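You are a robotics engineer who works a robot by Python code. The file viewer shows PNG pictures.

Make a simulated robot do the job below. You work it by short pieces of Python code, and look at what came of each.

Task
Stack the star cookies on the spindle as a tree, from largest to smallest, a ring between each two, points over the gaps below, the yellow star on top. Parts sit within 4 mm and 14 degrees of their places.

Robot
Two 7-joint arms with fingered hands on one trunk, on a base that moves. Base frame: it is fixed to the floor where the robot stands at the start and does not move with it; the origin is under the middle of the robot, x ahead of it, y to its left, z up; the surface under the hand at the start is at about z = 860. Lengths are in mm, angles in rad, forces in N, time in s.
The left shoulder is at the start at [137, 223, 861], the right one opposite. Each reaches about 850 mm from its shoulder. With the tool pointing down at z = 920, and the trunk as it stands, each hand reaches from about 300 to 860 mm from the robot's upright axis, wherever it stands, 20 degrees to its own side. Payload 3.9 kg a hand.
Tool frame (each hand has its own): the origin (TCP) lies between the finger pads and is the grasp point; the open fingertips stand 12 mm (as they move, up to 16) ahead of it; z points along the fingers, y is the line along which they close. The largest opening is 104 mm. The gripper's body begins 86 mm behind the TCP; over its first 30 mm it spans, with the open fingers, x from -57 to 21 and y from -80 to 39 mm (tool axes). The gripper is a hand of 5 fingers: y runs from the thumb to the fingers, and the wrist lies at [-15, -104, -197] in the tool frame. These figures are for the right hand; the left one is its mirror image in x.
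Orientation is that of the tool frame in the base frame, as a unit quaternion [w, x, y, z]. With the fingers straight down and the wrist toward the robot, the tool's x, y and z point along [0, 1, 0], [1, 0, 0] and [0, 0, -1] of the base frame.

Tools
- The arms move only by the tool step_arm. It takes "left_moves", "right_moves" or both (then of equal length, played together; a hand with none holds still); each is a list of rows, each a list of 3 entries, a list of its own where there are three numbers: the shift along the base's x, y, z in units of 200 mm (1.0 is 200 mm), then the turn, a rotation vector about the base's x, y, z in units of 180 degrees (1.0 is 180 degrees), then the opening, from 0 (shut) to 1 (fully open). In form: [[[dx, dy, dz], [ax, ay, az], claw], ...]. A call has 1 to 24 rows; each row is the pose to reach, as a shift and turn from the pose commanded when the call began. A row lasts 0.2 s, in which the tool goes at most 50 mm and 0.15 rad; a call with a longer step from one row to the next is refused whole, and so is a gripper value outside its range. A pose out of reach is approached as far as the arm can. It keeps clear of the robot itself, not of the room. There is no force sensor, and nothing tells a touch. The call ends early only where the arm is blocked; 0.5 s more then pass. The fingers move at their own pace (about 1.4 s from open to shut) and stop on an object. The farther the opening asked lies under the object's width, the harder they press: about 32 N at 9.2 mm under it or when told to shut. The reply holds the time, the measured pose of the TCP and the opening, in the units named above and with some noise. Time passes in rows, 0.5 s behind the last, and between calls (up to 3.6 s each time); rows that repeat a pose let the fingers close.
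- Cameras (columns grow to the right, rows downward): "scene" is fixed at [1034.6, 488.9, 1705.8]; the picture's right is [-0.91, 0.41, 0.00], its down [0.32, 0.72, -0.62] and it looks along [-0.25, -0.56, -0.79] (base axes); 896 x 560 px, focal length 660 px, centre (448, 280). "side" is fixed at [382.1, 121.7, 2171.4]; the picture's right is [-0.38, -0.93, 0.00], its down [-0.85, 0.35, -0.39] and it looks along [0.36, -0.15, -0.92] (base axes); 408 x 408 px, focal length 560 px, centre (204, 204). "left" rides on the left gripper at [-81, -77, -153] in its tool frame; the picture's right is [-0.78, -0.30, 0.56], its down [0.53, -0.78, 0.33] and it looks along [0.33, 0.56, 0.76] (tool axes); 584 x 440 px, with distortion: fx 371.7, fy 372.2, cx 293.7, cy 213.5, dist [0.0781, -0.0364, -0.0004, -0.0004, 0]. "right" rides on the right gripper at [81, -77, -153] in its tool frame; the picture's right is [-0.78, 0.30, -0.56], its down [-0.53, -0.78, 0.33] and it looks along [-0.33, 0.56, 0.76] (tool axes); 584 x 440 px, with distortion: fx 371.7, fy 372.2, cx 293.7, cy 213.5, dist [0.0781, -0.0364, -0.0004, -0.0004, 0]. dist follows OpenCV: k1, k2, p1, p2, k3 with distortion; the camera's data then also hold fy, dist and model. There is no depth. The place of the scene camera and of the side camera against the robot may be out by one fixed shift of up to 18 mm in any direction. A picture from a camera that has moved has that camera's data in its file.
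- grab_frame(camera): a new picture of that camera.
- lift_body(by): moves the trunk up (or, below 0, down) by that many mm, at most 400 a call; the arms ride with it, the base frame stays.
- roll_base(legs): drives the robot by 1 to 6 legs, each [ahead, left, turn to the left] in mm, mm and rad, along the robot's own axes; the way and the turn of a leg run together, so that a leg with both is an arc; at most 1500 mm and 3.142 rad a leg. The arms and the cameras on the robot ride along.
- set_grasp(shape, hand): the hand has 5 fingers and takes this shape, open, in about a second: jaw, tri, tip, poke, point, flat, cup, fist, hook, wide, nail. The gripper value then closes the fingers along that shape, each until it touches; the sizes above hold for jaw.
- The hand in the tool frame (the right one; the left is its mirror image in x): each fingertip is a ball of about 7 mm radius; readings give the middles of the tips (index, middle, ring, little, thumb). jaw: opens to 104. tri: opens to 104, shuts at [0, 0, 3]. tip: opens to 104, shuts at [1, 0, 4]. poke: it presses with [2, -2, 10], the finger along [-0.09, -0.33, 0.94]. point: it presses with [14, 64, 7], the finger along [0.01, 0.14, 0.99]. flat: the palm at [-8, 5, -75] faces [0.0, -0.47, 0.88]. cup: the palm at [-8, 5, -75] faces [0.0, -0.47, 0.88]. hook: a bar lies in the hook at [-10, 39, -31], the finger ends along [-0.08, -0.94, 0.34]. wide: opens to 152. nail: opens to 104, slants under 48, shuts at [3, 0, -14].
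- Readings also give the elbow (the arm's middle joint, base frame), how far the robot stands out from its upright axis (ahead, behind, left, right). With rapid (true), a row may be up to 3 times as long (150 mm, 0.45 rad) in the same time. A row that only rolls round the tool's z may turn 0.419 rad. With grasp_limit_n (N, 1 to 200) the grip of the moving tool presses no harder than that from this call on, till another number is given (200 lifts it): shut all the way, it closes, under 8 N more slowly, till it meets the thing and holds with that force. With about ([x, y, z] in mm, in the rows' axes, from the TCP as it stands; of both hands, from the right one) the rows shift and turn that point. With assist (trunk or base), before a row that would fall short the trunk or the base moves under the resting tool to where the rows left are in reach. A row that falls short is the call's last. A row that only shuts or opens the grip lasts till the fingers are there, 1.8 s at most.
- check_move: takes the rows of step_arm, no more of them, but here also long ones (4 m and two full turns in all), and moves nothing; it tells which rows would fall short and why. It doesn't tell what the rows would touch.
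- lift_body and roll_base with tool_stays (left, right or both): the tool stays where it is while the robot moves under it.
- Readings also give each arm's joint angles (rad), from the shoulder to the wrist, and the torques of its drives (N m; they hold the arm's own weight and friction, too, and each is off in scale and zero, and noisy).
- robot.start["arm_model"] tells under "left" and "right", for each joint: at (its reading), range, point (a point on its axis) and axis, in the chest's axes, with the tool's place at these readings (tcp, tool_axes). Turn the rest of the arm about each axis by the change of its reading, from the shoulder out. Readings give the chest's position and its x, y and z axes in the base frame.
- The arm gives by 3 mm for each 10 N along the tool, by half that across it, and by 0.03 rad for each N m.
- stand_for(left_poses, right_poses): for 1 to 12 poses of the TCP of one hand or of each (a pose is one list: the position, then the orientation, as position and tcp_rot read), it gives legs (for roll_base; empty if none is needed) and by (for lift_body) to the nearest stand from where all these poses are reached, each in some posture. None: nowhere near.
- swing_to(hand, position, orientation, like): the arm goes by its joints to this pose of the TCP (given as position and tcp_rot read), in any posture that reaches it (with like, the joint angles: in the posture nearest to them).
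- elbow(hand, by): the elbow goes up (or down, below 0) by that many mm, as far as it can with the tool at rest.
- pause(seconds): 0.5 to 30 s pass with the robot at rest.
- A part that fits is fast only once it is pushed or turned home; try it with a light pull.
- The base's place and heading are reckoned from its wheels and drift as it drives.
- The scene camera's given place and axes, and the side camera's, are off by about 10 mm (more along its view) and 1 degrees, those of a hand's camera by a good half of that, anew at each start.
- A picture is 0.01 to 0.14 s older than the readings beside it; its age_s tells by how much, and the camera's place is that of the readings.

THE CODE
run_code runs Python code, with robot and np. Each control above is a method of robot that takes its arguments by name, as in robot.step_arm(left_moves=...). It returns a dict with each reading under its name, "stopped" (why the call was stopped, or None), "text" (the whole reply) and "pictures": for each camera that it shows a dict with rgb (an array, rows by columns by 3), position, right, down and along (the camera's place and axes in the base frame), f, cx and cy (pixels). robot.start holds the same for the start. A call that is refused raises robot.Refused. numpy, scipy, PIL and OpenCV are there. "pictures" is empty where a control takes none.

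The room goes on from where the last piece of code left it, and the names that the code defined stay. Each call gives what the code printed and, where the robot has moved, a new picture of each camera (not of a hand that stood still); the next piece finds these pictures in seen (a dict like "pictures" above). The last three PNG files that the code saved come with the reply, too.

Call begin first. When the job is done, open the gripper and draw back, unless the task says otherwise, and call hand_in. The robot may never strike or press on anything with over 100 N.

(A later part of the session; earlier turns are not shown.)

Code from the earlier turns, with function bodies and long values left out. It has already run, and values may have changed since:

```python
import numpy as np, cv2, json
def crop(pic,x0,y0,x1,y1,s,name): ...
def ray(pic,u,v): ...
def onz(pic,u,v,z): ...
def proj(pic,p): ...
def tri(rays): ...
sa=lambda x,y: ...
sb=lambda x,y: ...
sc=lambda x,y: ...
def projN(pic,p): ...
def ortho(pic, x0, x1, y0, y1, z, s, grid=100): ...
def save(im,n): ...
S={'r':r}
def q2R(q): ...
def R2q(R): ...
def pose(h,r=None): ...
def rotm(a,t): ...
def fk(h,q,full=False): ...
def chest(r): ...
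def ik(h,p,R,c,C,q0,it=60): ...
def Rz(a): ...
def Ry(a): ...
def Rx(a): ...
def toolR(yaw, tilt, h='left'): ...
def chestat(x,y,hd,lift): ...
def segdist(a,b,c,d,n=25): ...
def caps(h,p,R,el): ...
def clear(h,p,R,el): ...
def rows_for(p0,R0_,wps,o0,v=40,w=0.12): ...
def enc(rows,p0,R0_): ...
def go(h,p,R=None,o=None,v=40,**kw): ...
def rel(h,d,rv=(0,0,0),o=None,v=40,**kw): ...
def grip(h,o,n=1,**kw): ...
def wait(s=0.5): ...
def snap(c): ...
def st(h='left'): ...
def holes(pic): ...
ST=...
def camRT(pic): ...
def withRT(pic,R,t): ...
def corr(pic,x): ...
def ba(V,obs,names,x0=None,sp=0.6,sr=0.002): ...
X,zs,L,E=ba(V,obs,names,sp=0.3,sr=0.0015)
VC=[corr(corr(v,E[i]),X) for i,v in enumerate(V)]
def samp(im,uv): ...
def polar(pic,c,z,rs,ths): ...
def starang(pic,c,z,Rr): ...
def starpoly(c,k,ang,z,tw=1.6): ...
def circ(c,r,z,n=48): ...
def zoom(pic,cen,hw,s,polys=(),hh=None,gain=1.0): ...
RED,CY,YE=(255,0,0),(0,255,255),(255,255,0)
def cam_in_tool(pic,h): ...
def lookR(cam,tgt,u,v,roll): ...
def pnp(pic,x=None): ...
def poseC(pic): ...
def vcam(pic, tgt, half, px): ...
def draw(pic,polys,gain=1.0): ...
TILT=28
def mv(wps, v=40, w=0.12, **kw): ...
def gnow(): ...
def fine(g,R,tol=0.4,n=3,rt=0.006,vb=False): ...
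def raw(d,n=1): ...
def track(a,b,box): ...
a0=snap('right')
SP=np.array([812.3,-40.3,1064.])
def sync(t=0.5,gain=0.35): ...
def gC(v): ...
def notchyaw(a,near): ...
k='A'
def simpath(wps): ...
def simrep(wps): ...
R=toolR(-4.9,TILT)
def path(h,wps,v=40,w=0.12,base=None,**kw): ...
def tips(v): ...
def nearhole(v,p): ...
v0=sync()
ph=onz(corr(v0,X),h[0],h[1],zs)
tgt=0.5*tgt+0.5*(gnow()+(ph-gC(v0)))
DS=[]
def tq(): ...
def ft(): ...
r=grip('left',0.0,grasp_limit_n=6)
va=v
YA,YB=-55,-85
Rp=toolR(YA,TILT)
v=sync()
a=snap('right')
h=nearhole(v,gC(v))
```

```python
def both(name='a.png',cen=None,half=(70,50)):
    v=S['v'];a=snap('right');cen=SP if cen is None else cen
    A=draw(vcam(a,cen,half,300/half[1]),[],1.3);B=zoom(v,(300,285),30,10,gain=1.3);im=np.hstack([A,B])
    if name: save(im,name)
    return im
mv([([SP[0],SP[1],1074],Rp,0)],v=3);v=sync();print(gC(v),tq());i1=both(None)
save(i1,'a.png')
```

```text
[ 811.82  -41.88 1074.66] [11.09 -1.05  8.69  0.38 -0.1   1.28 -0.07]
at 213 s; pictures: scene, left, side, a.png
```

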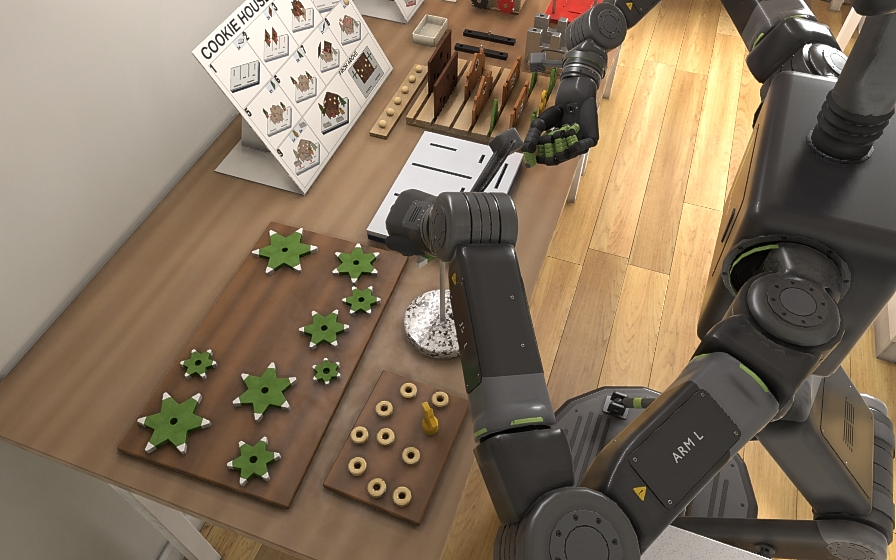

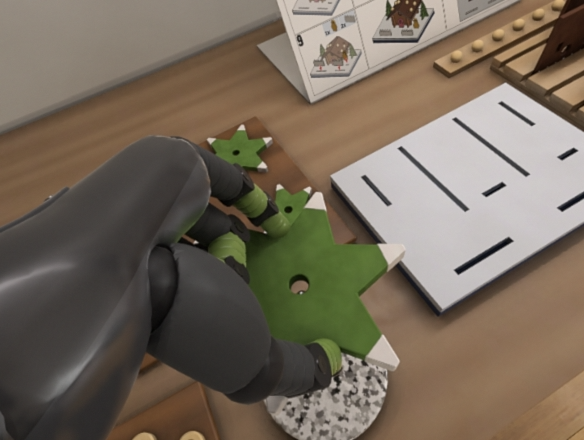

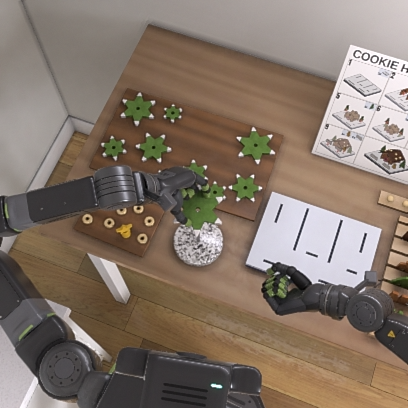

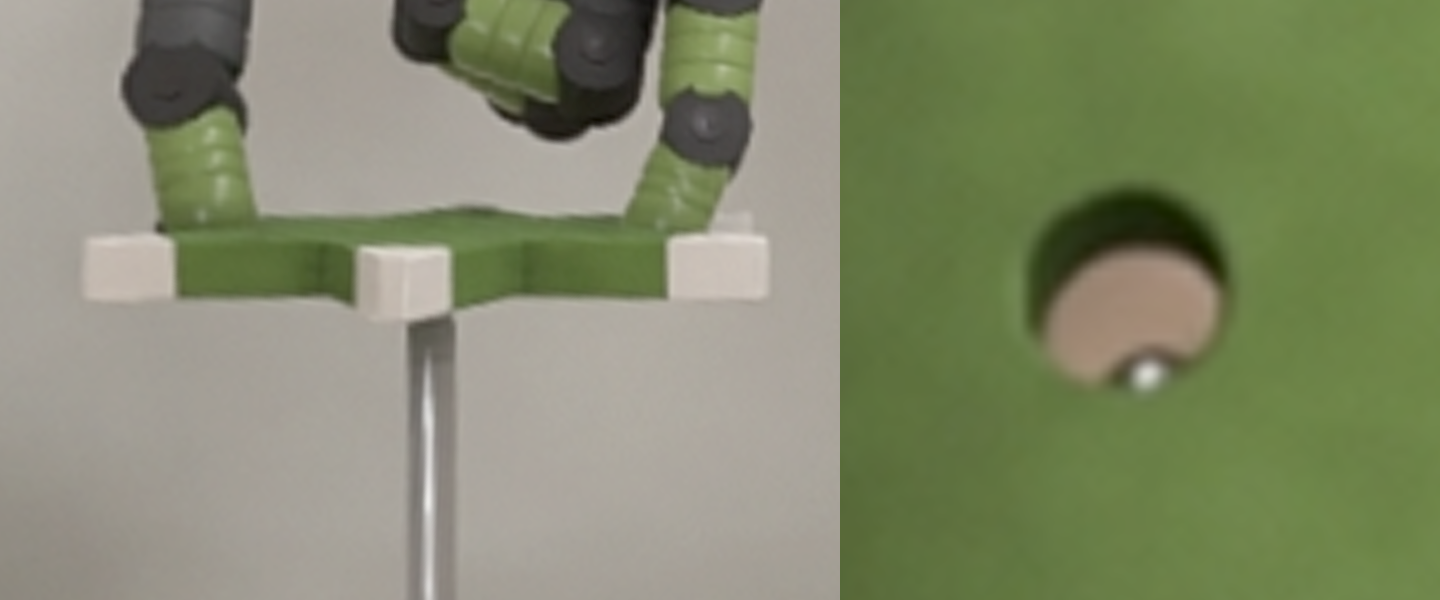

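```python
aR0=a0
def spshift(a=None):
    a=a or snap('right');return track(aR0,a,(90,28,150,80)),track(aR0,a,(155,185,180,215))
cen=SP[:2]-1.5*Rp[:2,1]
ims=[]
for z in (1069,1063):
    mv([([*cen,z],Rp,0)],v=3);v=sync();print(gC(v),tq(),spshift());ims.append(both(None))
save(np.vstack(ims),'a.png')
```

```text
[ 812.26  -39.41 1069.78] [11.49 -1.25  8.78  0.53 -0.15  1.25 -0.06] (array([-0.26, -0.21], dtype=float32), array([-0.27,  0.04], dtype=float32))
[ 810.67  -40.43 1063.33] [10.75 -0.62  8.44  0.88 -0.09  1.19 -0.09] (array([-0.2 , -0.17], dtype=float32), array([-0.19,  0.18], dtype=float32))
at 216 s; pictures: scene, left, side, a.png
```

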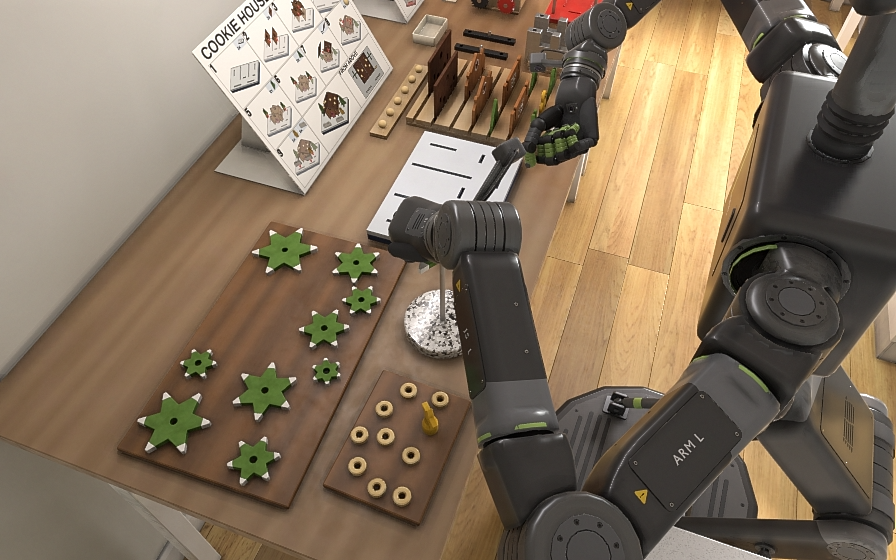

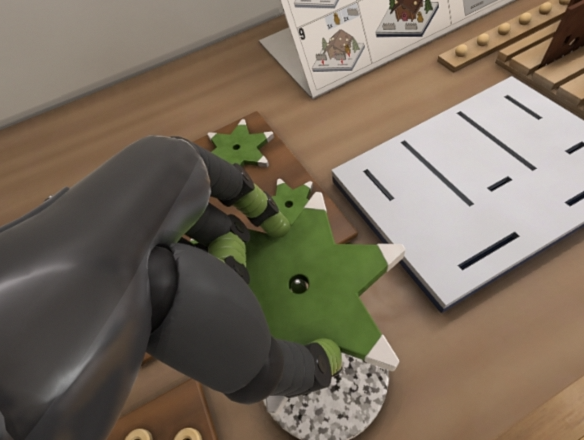

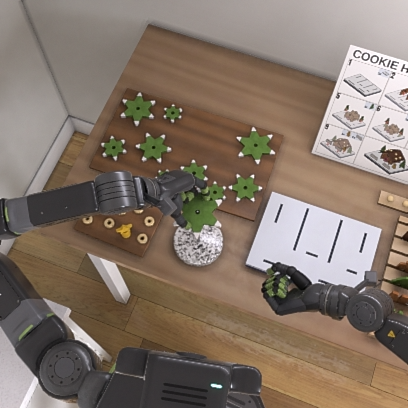

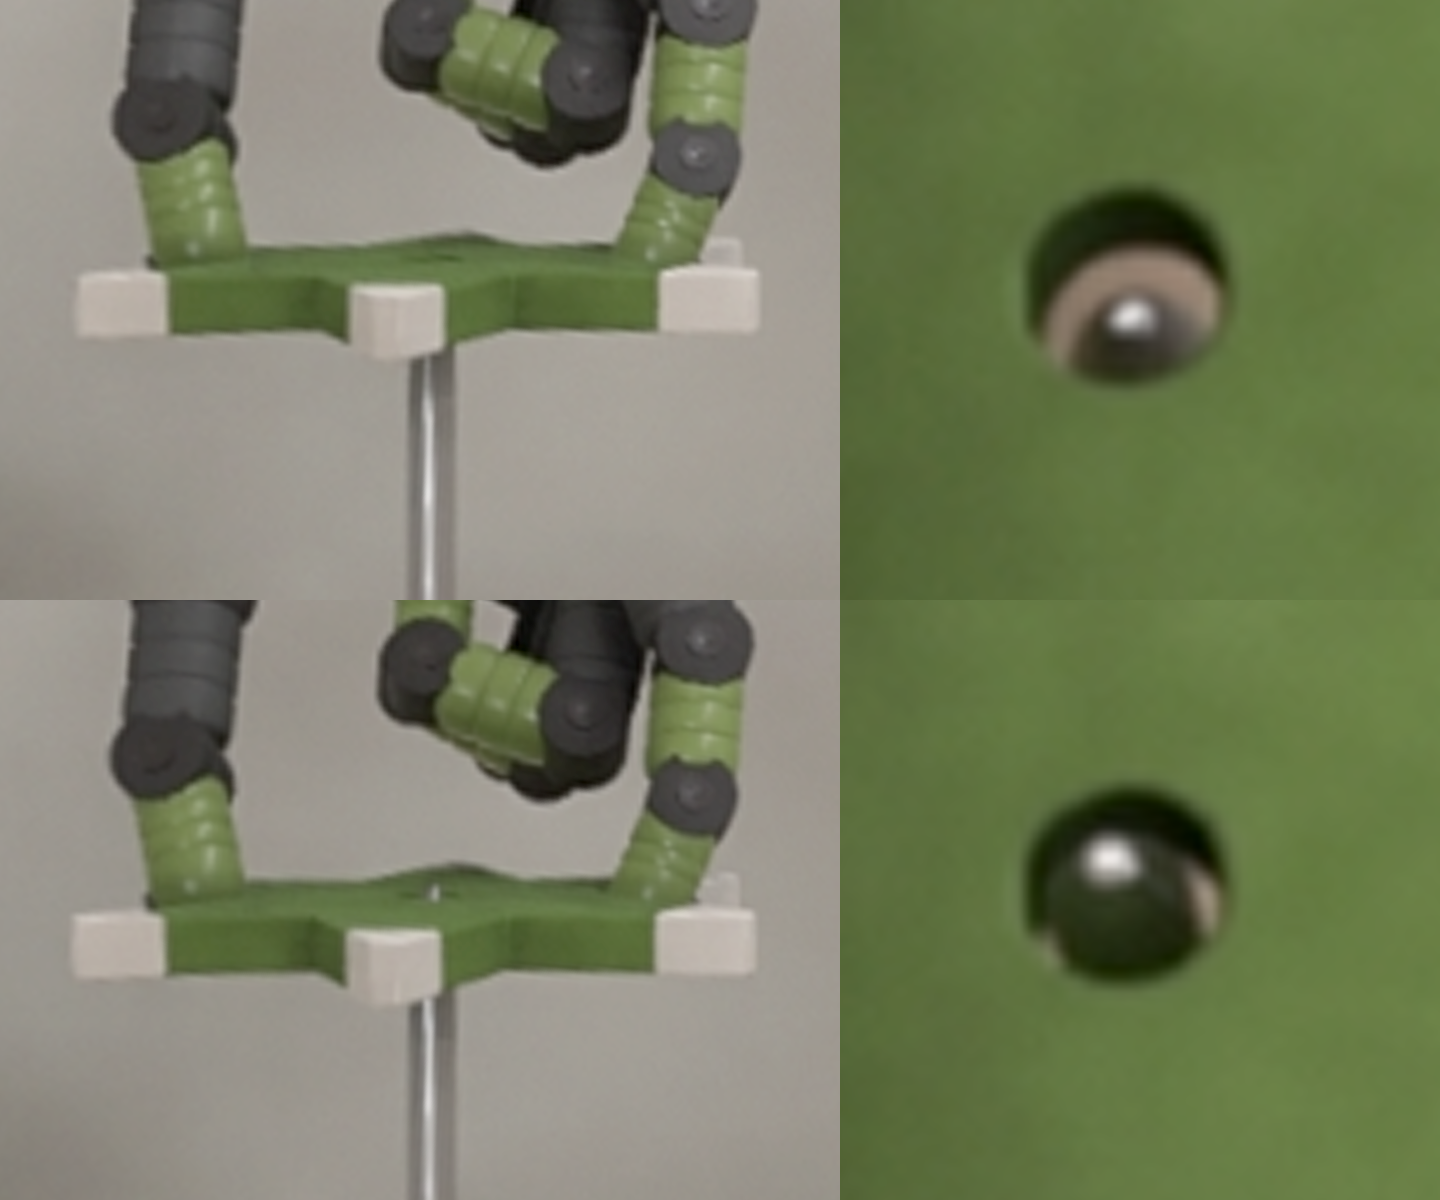

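```python
vh=v;ims=[]
for z in (1030,990,950,910):
    mv([([*cen,z],Rp,0)],v=8);v=sync(gain=0);s=spshift();sh=track(vh,v,(365,335,405,375));print(z,gC(v),tq(),s,sh,S['r']['left_elbow']);ims.append(both(None,[*cen,z+10]))
    if np.abs(s[0]).max()>2 or np.abs(sh).max()>3: break
save(np.vstack([cv2.resize(i,None,fx=0.6,fy=0.6,interpolation=cv2.INTER_AREA) for i in ims]),'a.png')
```

```text
1030 [ 811.1   -38.44 1028.83] [10.21  0.27  7.91  1.16  0.01  0.81 -0.09] (array([0.22, 0.28], dtype=float32), array([ 0.3, -0.5], dtype=float32)) [ 0.26 -3.7 ] [891.6, 405.4, 1150.9]
at 217 s; pictures: scene, left, side, a.png
```

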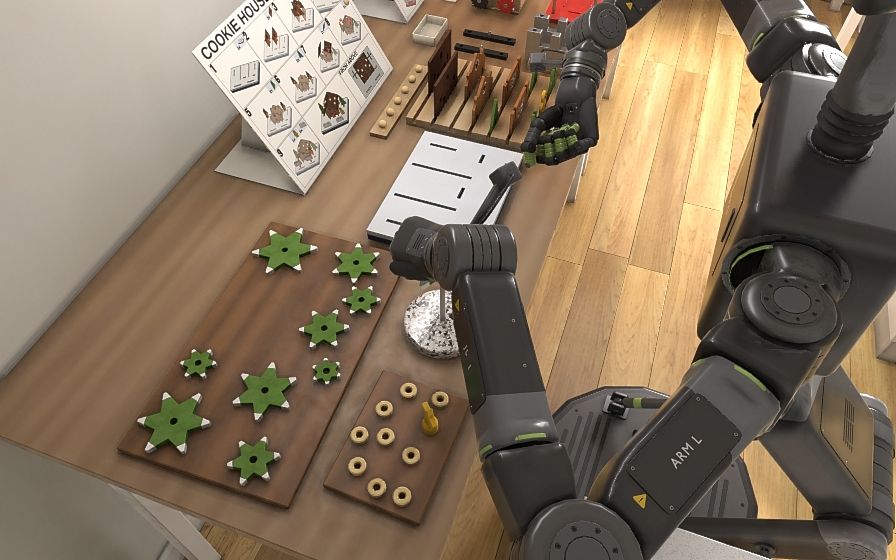

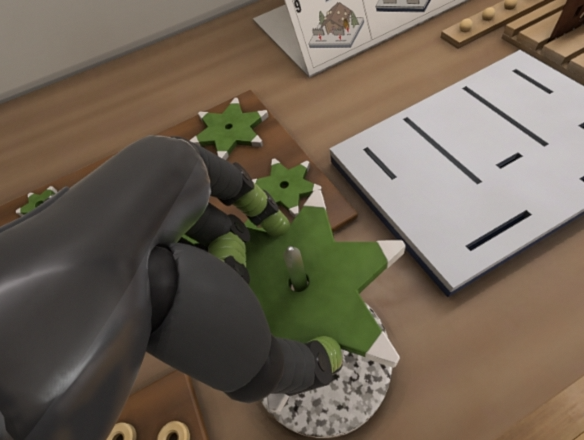

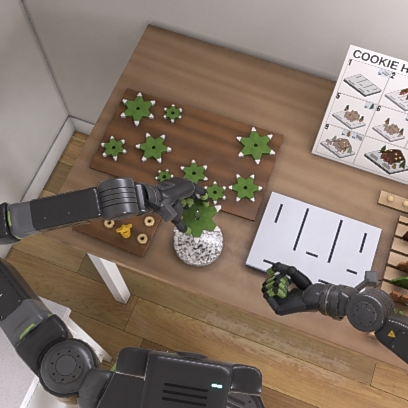

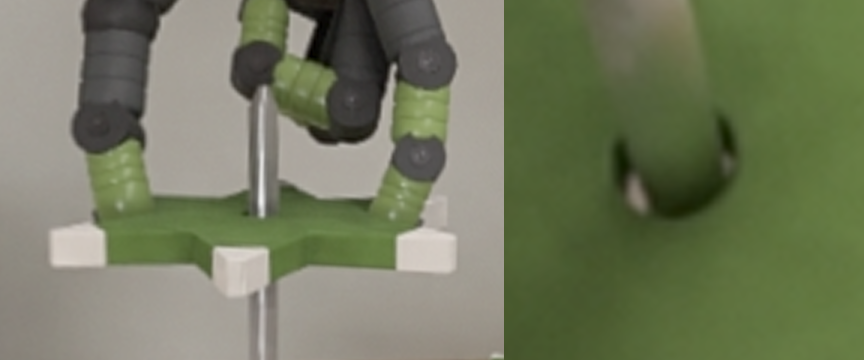

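```python
print(ft().ravel(),vh['r']['left_fingertips'],S['r']['left_width'])
a=snap('right')
save(np.hstack([zoom(x,(310,280),110,3.5,hh=125) for x in (vh,v)]),'a.png')
save(draw(vcam(a,[*cen,1035],(75,50),8),[],1.3),'b.png')
print(track(vh,v,(252,196,286,230)),track(vh,v,(305,345,335,385)))
```

```text
[ -0.4  35.4   4.3  -1.1 -36.9   3.4] [[-0.4, 35.4, 4.3], [9.1, -2.1, -58.9], [24.7, -4.1, -66.0], [37.4, -4.9, -69.4], [0.9, -38.1, 3.5]] 58.6
[-0.63 -1.03] [1.45 0.57]
at 217 s; pictures: a.png, b.png
```

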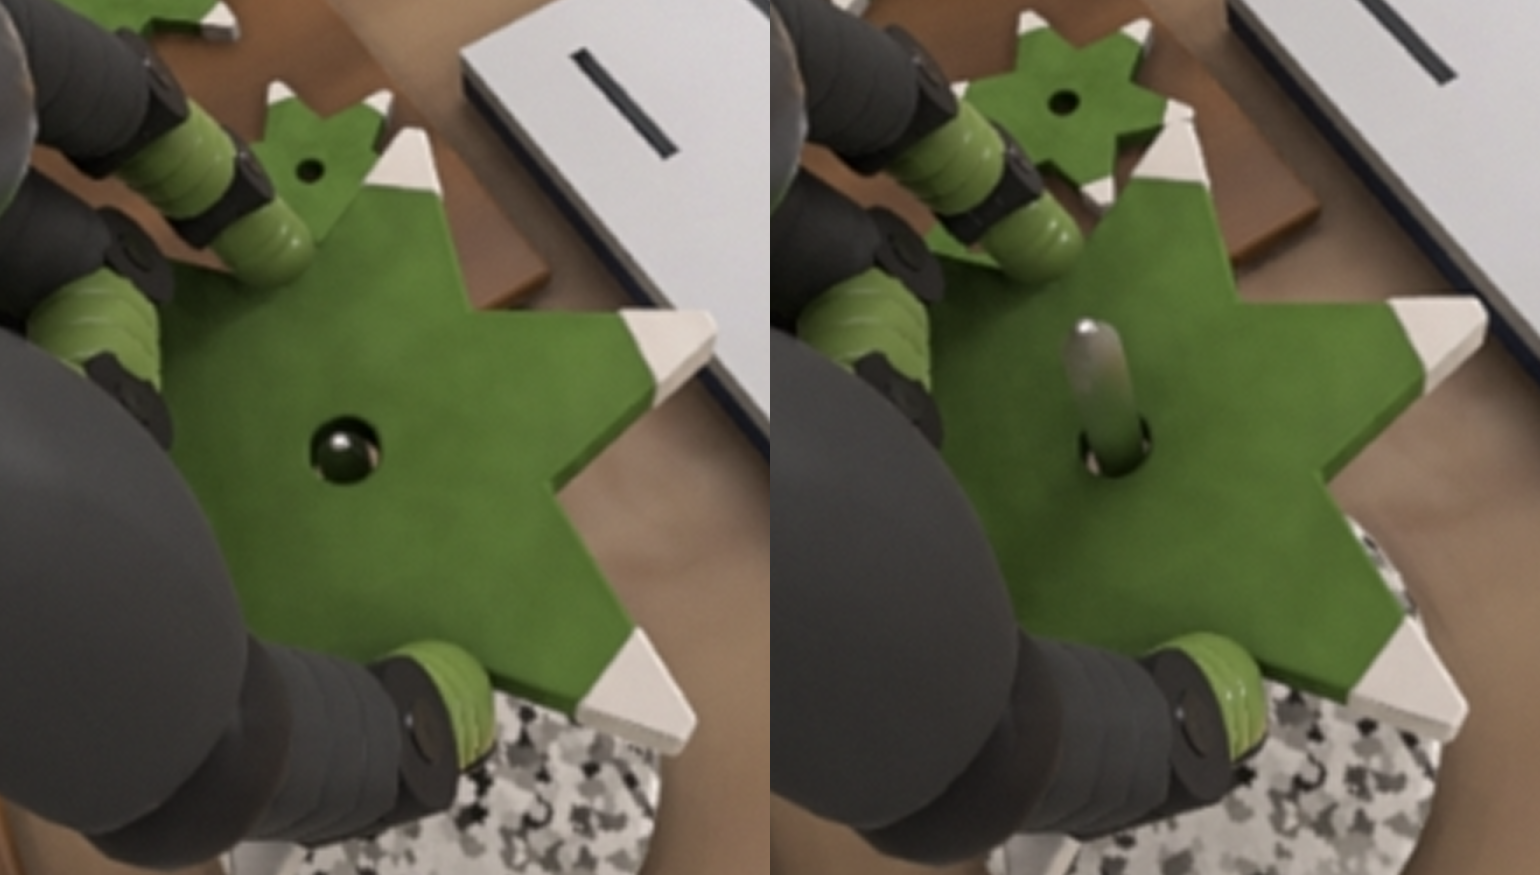

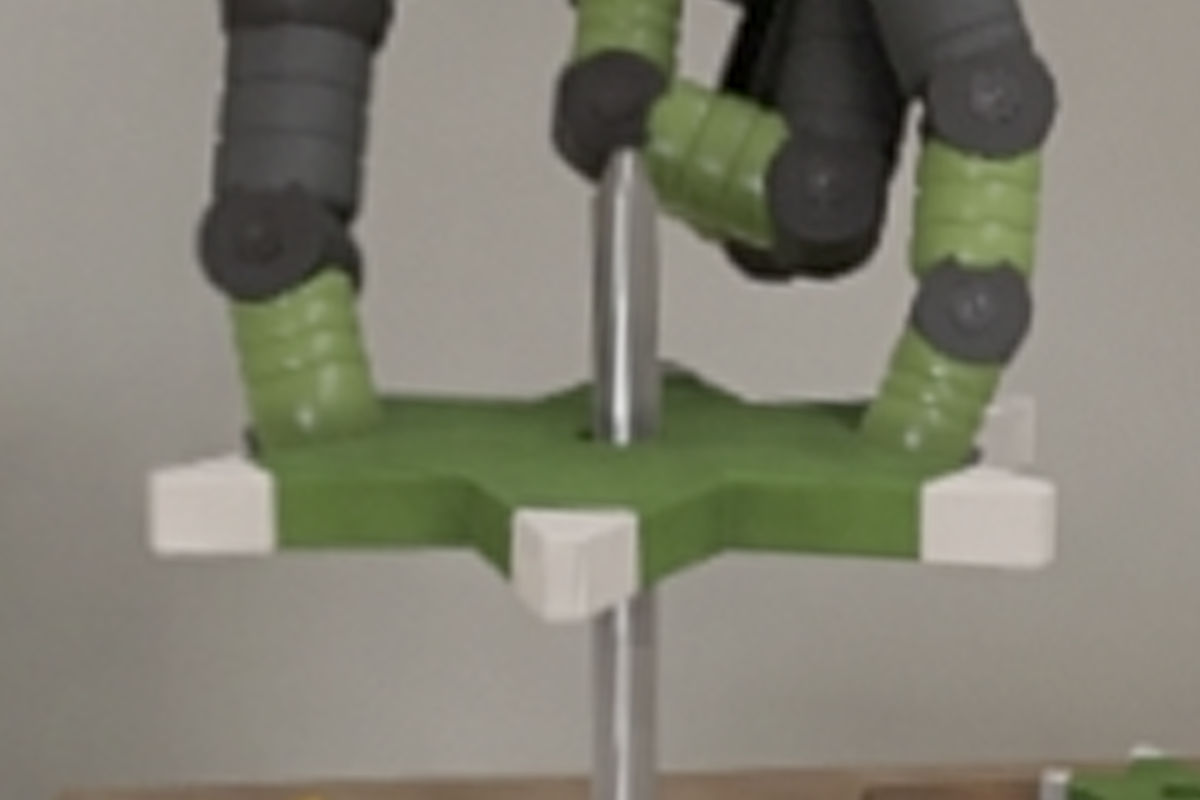

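```python
def inhand(vref,v,box):
    sh=track(vref,v,box);vc=corr(v,X);z=gC(v)[2];u=np.array([299.,284.])
    return (onz(vc,*(u+sh),z)-onz(vc,*u,z))[:2],sh
BOX=(345,270,385,320)
d,sh=inhand(vh,v,BOX);print(d,sh);cen=cen+d*1.2
ims=[]
for z in (1010,985,960,935,910):
    mv([([*cen,z],Rp,0)],v=6);v=sync(gain=0);s=spshift();d,sh=inhand(vh,v,BOX);print(z,cen,gC(v),tq()[[0,2,5]],s[0],d,S['r']['left_elbow']);ims.append(both(None,[*cen,z+10]))
    if np.abs(s[0]).max()>2 or np.abs(sh).max()>6: break
    cen=cen+0.8*d
save(np.vstack([cv2.resize(i,None,fx=0.5,fy=0.5,interpolation=cv2.INTER_AREA) for i in ims]),'a.png')
```

```text
[ 0.69 -1.49] [-0.46 -2.97]
1010 [812.26 -40.85] [ 811.54  -39.55 1011.07] [11.09  8.97  1.28] [-0.24 -0.24] [ 0.84 -0.04] [891.2, 406.0, 1146.6]
985 [812.94 -40.89] [812.43 -38.38 985.12] [10.33  8.98  1.18] [-0.43 -0.2 ] [ 0.55 -1.1 ] [890.6, 408.8, 1134.6]
960 [813.37 -41.77] [813.34 -39.28 958.5 ] [11.06  9.04  1.12] [-0.33 -0.2 ] [ 0.36 -0.2 ] [886.5, 407.6, 1128.3]
935 [813.66 -41.92] [812.2  -39.87 935.55] [10.77  9.09  1.15] [-0.42 -0.3 ] [-1.42 -3.25] [886.9, 405.4, 1124.2]
910 [812.52 -44.52] [810.61 -42.44 911.07] [11.06  9.71  1.56] [-0.82 -0.75] [-13.7   -0.78] [892.1, 402.5, 1118.4]
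at 227 s; pictures: scene, left, side, a.png
```

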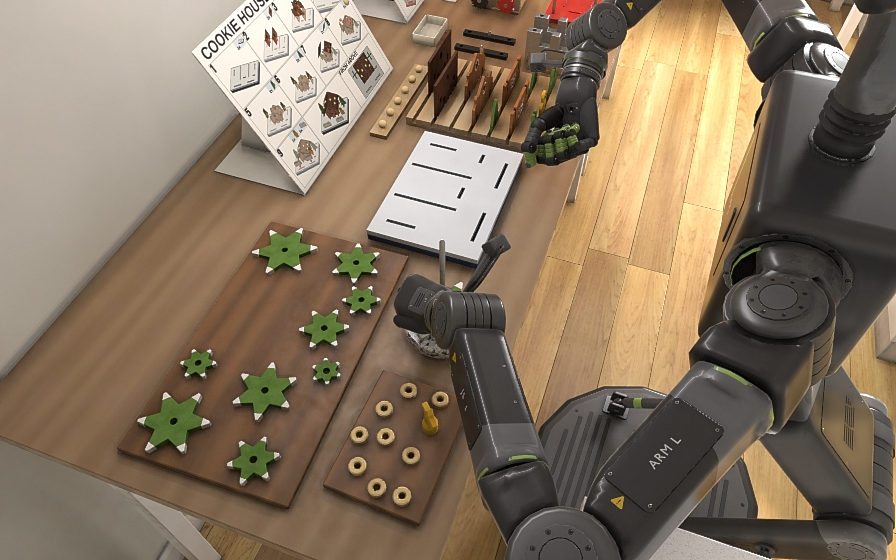

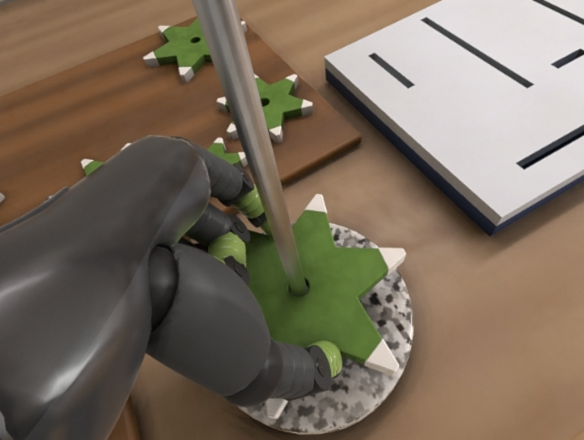

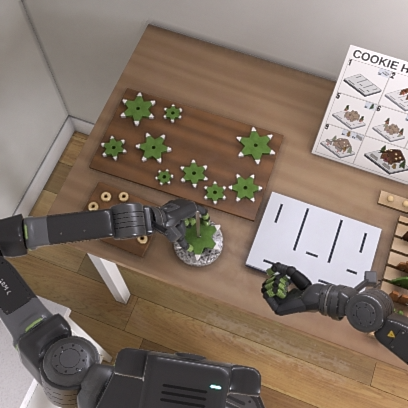

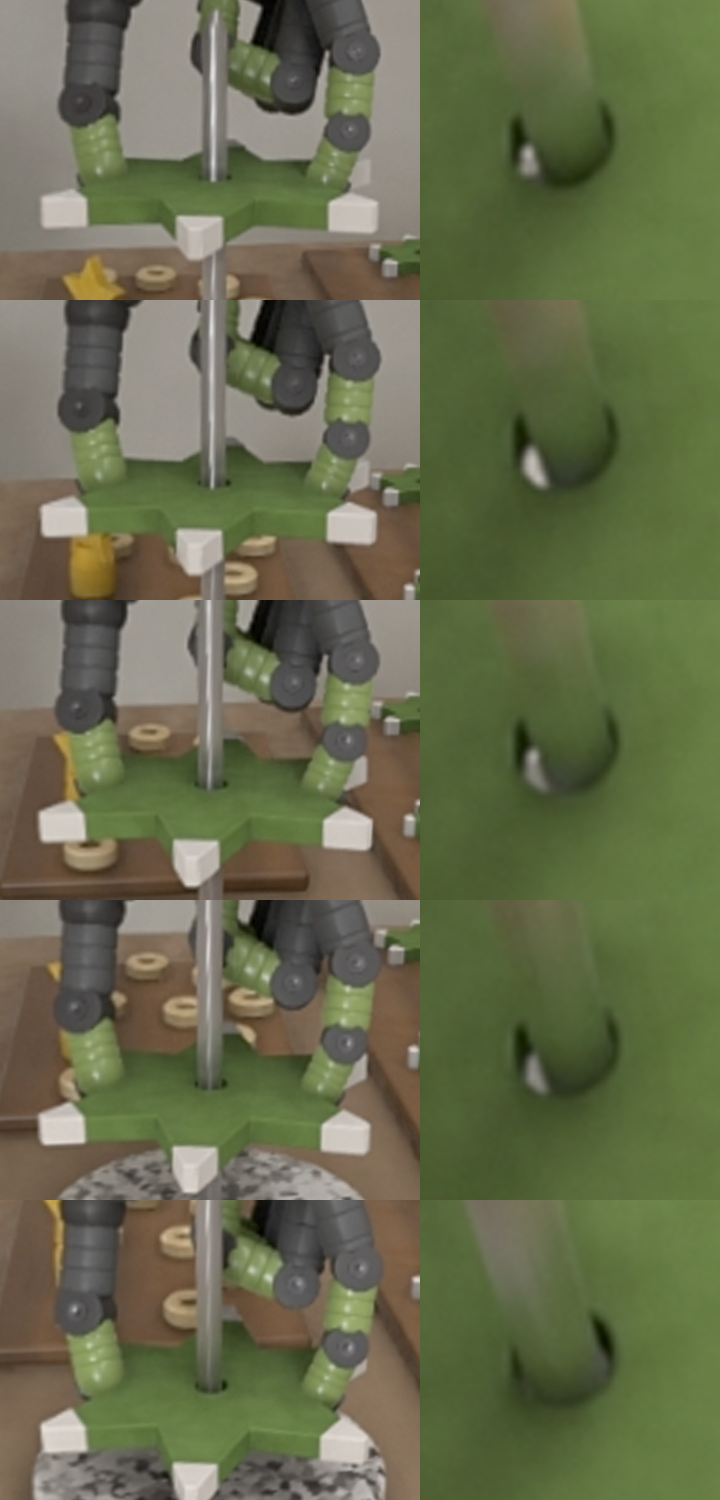

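```python
def greenpic(p):
    im=p['rgb'].astype(float);g=(im[...,1]-im[...,0])/(im[...,1]+10);g=np.clip((g-0.0)/0.25,0,1)*255
    return {'rgb':np.repeat(g[...,None],3,2).astype(np.uint8)}
def inhand(vref,v,box):
    sh=track(greenpic(vref),greenpic(v),box);vc=corr(v,X);z=gC(v)[2];u=np.array([299.,284.])
    return (onz(vc,*(u+sh),z)-onz(vc,*u,z))[:2],sh
cen=np.array([813.5,-41.6])
for z in (900,895,892,890,888,886.5,885,883.5):
    mv([([*cen,z],Rp,0)],v=4);v=sync(0.5,gain=0);d,sh=inhand(vh,v,BOX);t=tq();print(z,gC(v),t,d,sh,ft().ravel())
    if z==900: t0=t
    if t0[0]-t[0]>1.2 and t0[2]-t[2]>0.7: break
both('a.png',[*cen,z+10])
save(draw(vcam(snap('right'),[*cen,890],(80,55),7),[],1.3),'b.png')
```

```text
900 [812.13 -40.21 899.64] [11.13  1.65  9.27  2.75 -0.26  1.28  0.02] [-1.4  -0.76] [ 3.03 -0.75] [ -0.4  35.1   4.   -1.5 -37.2   3.2]
895 [814.28 -40.87 895.12] [11.09  2.35  8.99  2.28 -0.3   1.14 -0.06] [-1.69  0.25] [3.02 1.22] [ -0.4  35.1   4.   -1.5 -37.2   3.2]
892 [812.71 -40.81 891.79] [11.17  2.64  9.22  2.98 -0.25  1.14 -0.08] [-1.73  0.74] [2.85 2.12] [ -0.4  35.1   4.   -0.4 -38.5   2.6]
890 [813.62 -40.85 889.98] [11.03  1.86  8.42  3.05 -0.16  1.12 -0.11] [-1.57  0.18] [2.84 1.03] [ -0.4  35.1   4.   -1.1 -38.2   3.4]
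888 [811.73 -40.61 888.12] [ 9.53  2.57  7.88  2.57 -0.32  0.89 -0.1 ] [-1.75 -0.31] [3.45 0.22] [ -0.4  35.1   4.   -2.2 -38.5   3. ]
at 233 s; pictures: scene, left, side, a.png, b.png
```

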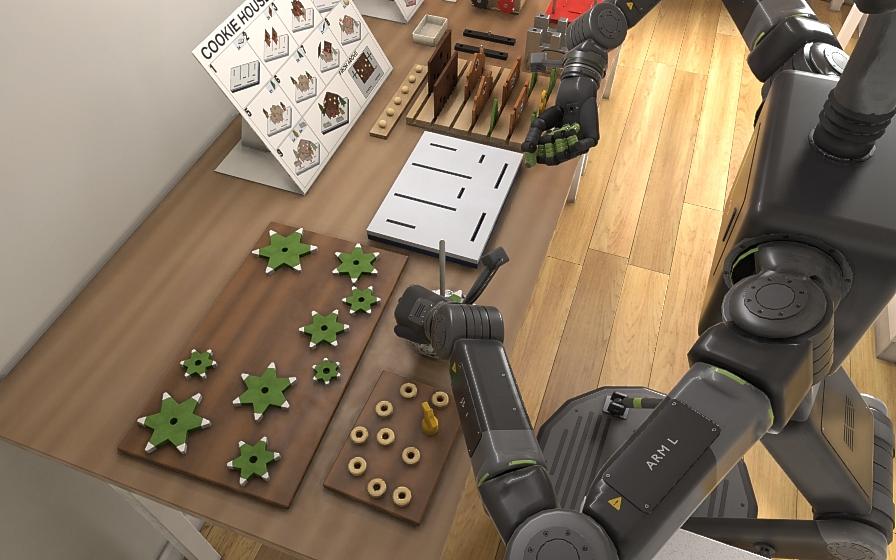

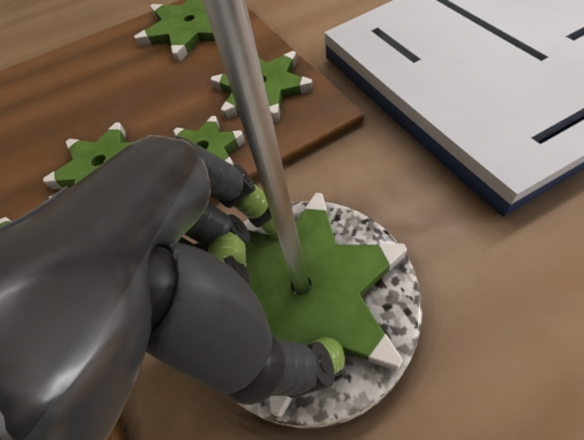

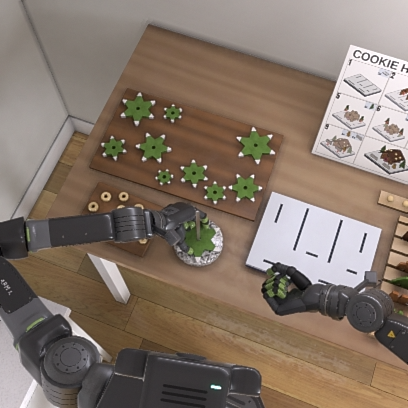

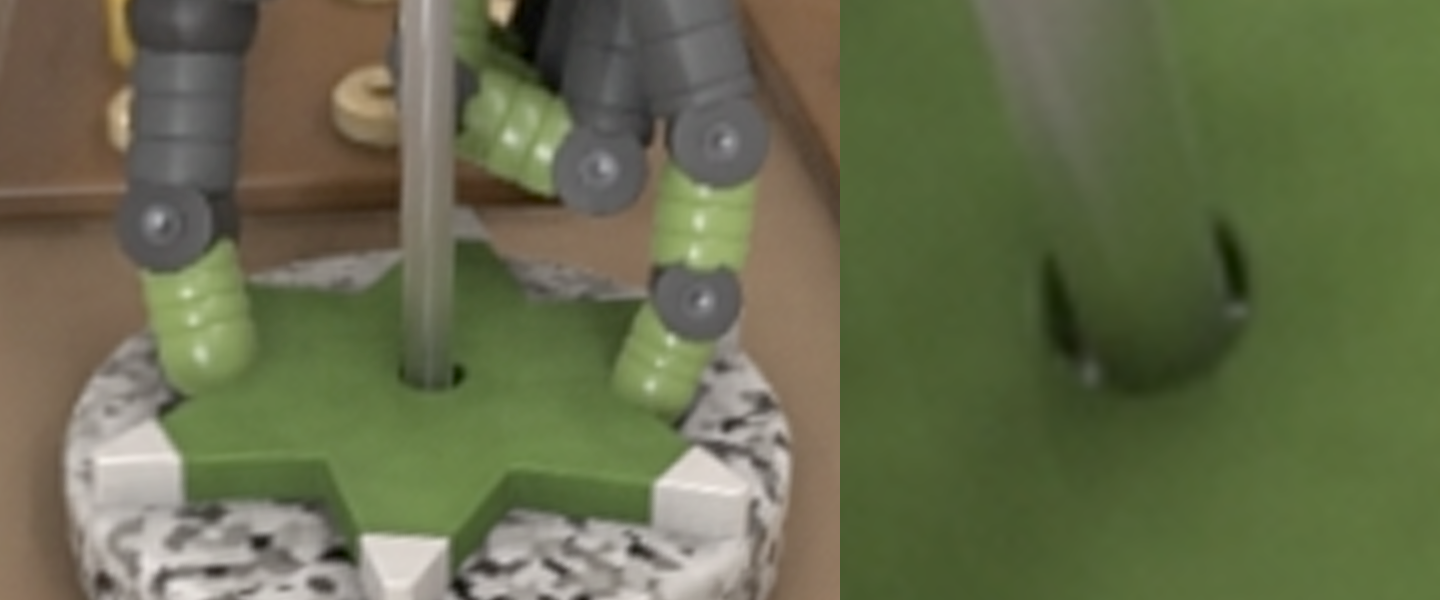

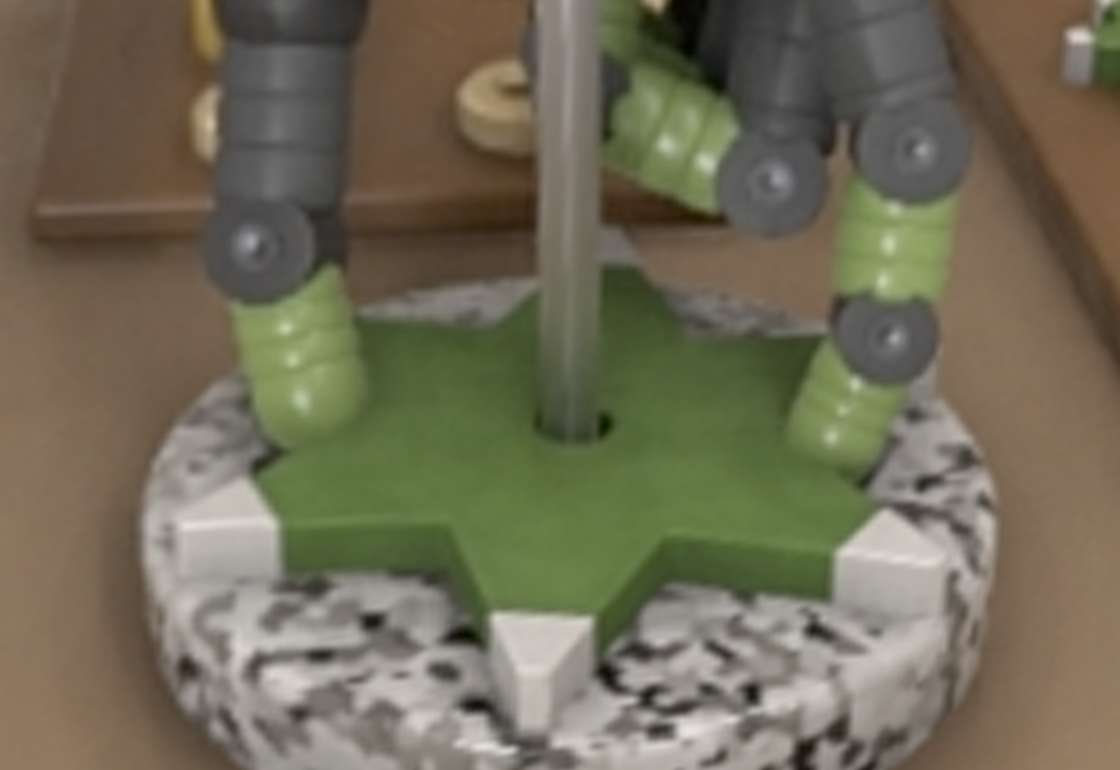

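```python
ZA=888.7
def outdir(R):
    y=R[:,1];d=np.array([-y[1],y[0],0]);return d/np.linalg.norm(d)
def leave(z,Rp,o,cen):
    grip('left',o);g=np.array([*cen,z]);od=outdir(Rp)
    mv([(g+[0,0,16],Rp,o,6),(g+[0,0,45]+od*35,Rp,o,20),(np.r_[(g+od*60)[:2],max(z+60,1000)],Rp,o,30)])
leave(888,Rp,0.75,cen);v=sync();st()
RV=[]
for g,yaw in [([950,130,1000],-70),([1010,190,980],-55),([960,200,990],-35),([1010,170,990],-100)]:
    mv([(g,toolR(yaw,TILT),0.9)]);RV.append(sync());st()
save(np.vstack([np.hstack([x['rgb'] for x in RV[:2]]),np.hstack([x['rgb'] for x in RV[2:]])]),'a.png')
save(draw(vcam(snap('right'),[*cen,910],(110,75),6),[],1.3),'b.png')
```

```text
left [ 864.2   -1.  1002.2] w 76.4 q [ 1.42  1.37 -1.3   2.13  1.51 -0.87  0.81] el [873.9, 446.8, 1148.0] chest [393.0, 168.1, 1159.6] {'fore': 172, 'wrist': 99, 'cam': 119, 'hand': 57}
left [ 951.6  129.8 1002.4] w 95.7 q [ 1.33  1.59 -1.25  1.75  2.2  -1.08 -0.22] el [832.6, 504.9, 1163.9] chest [394.1, 170.6, 1159.0] {'fore': 326, 'wrist': 258, 'cam': 258, 'hand': 203}
left [1013.6  191.4  986.5] w 95.7 q [ 1.27  1.71 -1.28  1.65  2.23 -0.97 -0.24] el [809.3, 530.4, 1174.2] chest [393.7, 169.8, 1160.8] {'fore': 395, 'wrist': 338, 'cam': 315, 'hand': 296}
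left [962.4 201.5 995.1] w 95.7 q [ 1.2   1.97 -1.27  2.06  1.94 -0.66  0.33] el [745.3, 574.4, 1212.2] chest [393.6, 170.1, 1161.3] {'fore': 364, 'wrist': 311, 'cam': 284, 'hand': 276}
left [1014.1  168.6  990.3] w 95.7 q [ 1.37  1.28 -1.21  1.14  2.25 -1.68 -0.84] el [884.1, 419.8, 1138.4] chest [394.3, 169.3, 1160.5] {'fore': 377, 'wrist': 323, 'cam': 339, 'hand': 260}
at 246 s; pictures: scene, left, side, a.png, b.png
```

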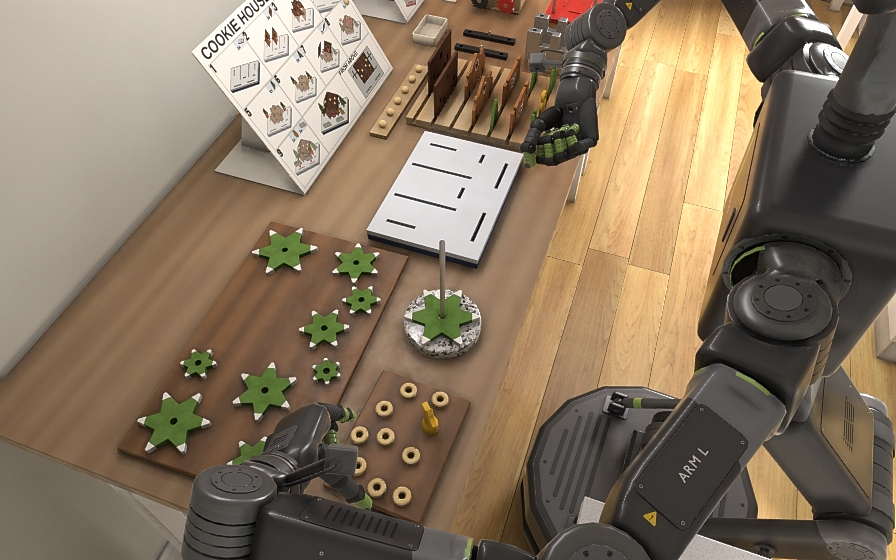

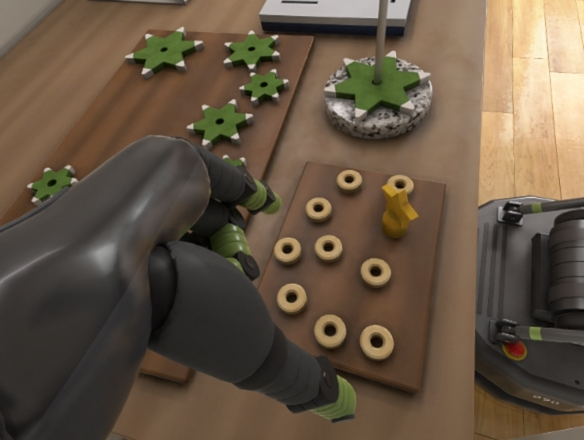

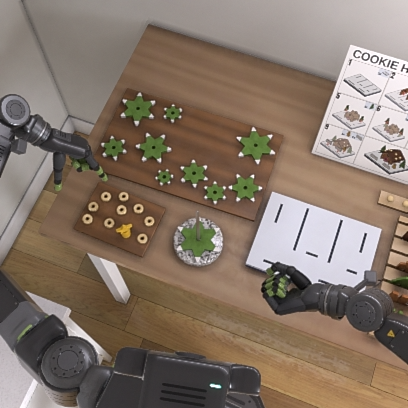

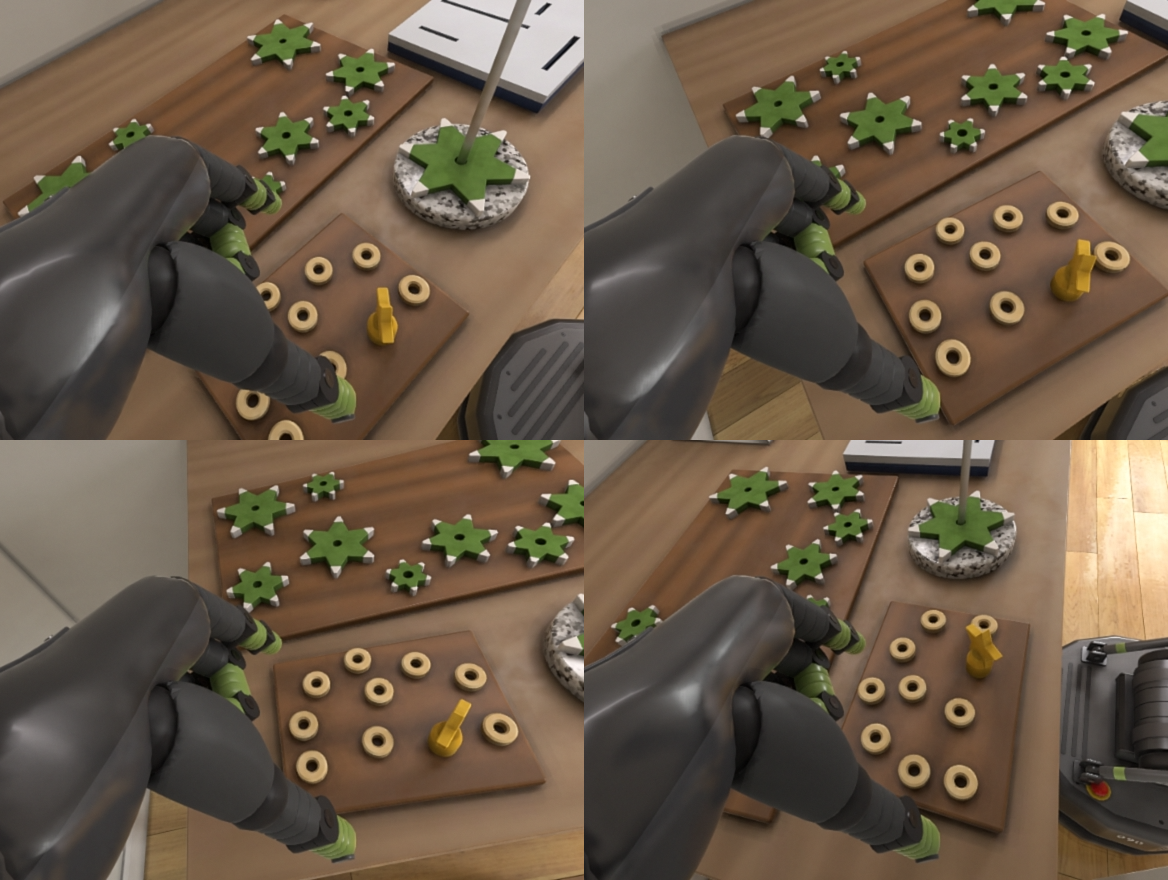

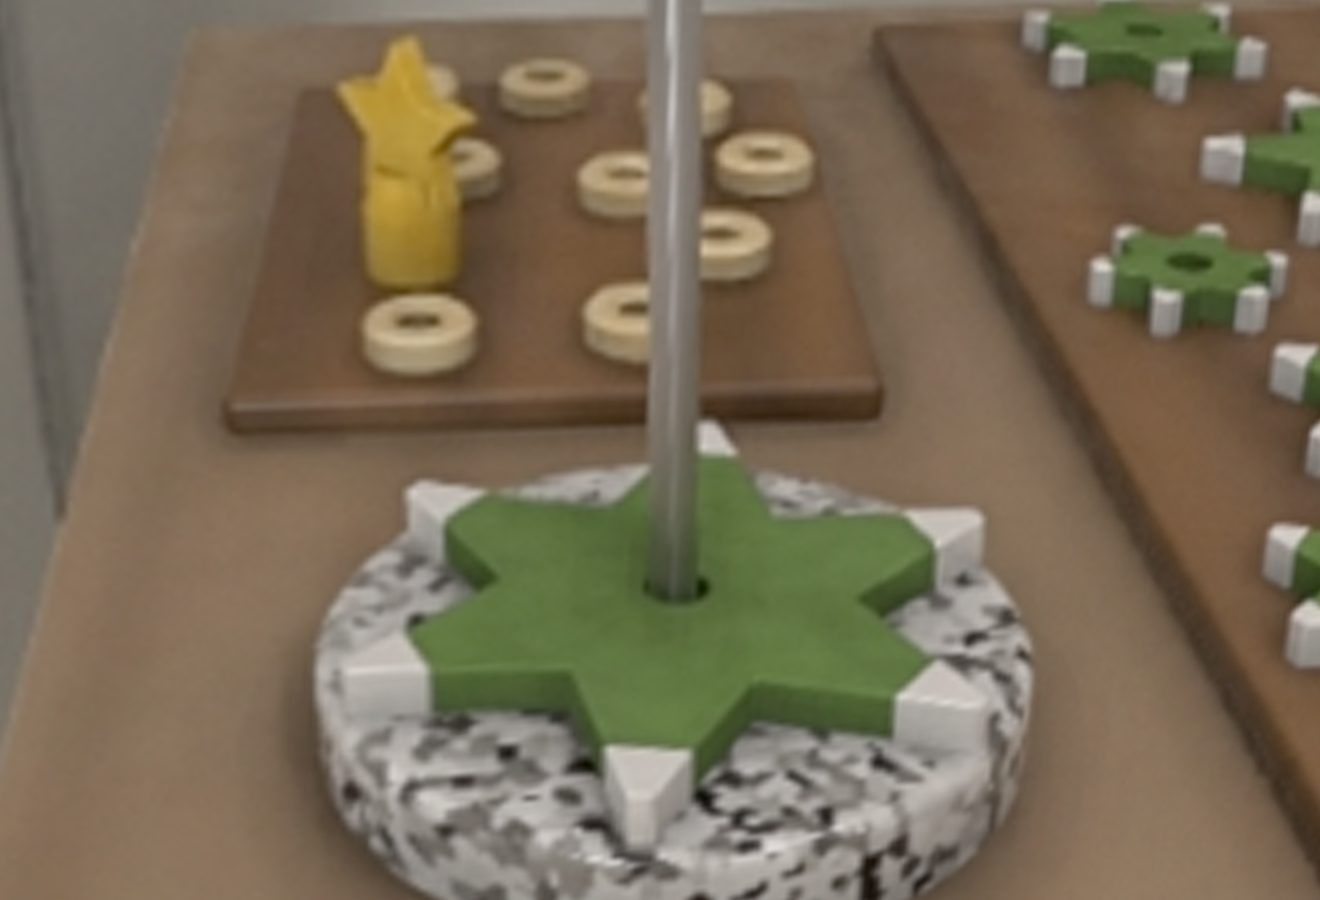

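```python
from scipy.optimize import minimize
def ringfit(vc,c0,z,full=False):
    th=np.arange(0,360,10)
    def sc(c):
        a=polar(vc,c,z,np.array([3.0,4.3,6.3,7.5,9.5,10.8,13.0,14.0]),th);a=(a[...,0]+a[...,1])/2
        a=np.clip(a,70,175);return -(a[2:6].mean()-0.5*a[:2].mean()-0.5*a[6:].mean())
    best=min(((sc(np.array(c0[:2])+[dx,dy]),dx,dy) for dx in (-4,-2,0,2,4) for dy in (-4,-2,0,2,4)))
    x0=np.array(c0[:2])+best[1:];s=minimize(sc,x0,method='Nelder-Mead',options=dict(xatol=0.03,fatol=0.01,initial_simplex=[x0,x0+[1,0],x0+[0,1]]))
    return s.x,-s.fun
RG={'r1':(906.6,53),'r2':(871.3,84.8),'r3':(948.5,66),'r4':(993.8,89.3),'r5':(962.2,106.3),'r6':(940.8,145.8),'r7':(1011,130.3),'r8':(998,168),'r9':(972,191)}
allv=[corr(x,X) for x in RV]+[VC[4],VC[5],VC[6],VC[7]]
for kk in RG:
    rs=[];qs=[]
    for vc in allv:
        u=proj(vc,[*RG[kk],877])
        if not(10<u[0]<574 and 10<u[1]<430): continue
        c_,q=ringfit(vc,RG[kk],877);qs.append(round(q))
        if q>60: o=vc['position'];d=np.array([*c_,877])-o;rs.append((o,d/np.linalg.norm(d)))
    p,e=tri(rs);pz=np.mean([o+d*(877-o[2])/d[2] for o,d in rs],0);print(kk,p,e,qs,pz);RG[kk]=tuple(pz[:2])
TP=np.array([900,117.5])
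save(np.hstack([zoom(x,[*TP,895],45,5,[(circ(TP,11,869),RED),(circ(TP,11,895),CY),(np.array([*TP,930]),RED)],hh=55) for x in allv[:4]]),'a.png')
```

```text
r1 [905.77  52.68 877.68] [0.4, 0.6, 0.8, 0.5, 0.7, 0.5, 0.0, 0.3] [88, 86, 87, 85, 92, 87, 77, 92] [905.7   52.33 877.  ]
r2 [870.09  84.27 877.67] [0.3, 0.7, 0.7, 0.4, 0.7, 0.5, 0.0, 0.3] [90, 82, 87, 69, 91, 89, 76, 93] [869.95  84.   877.  ]
r3 [947.9   65.6  877.84] [0.3, 0.8, 0.8, 0.5, 0.8, 0.6, 0.3] [91, 87, 89, 86, 94, 88, 26, 92] [947.91  65.2  877.  ]
r4 [992.91  88.35 877.3 ] [0.6, 0.6, 0.7, 0.6, 0.8, 0.9] [62, 89, 88, 89, 95, 89, 0] [992.96  88.21 877.  ]
r5 [961.1  105.62 877.34] [0.3, 0.7, 0.7, 0.4, 0.7, 0.8] [94, 90, 92, 88, 96, 89, 0] [961.11 105.48 877.  ]
r6 [939.87 145.36 877.61] [0.8, 0.6, 0.3, 0.6, 0.7] [38, 93, 94, 88, 93, 85, 40] [939.83 145.18 877.  ]
r7 [1010.17  129.59  877.91] [0.7, 0.8, 0.5, 0.5, 0.8, 0.1] [0, 94, 94, 90, 67, 91, 74] [1010.33  129.32  877.  ]
r8 [996.45 167.42 877.93] [0.1, 0.3, 0.5, 0.4] [65, 92, 92, 85, 0] [996.59 167.18 877.  ]
r9 [970.93 191.28 877.91] [0.4, 0.3, 0.3] [97, 98, 91, 0] [970.96 191.1  877.  ]
at 246 s; pictures: a.png
```

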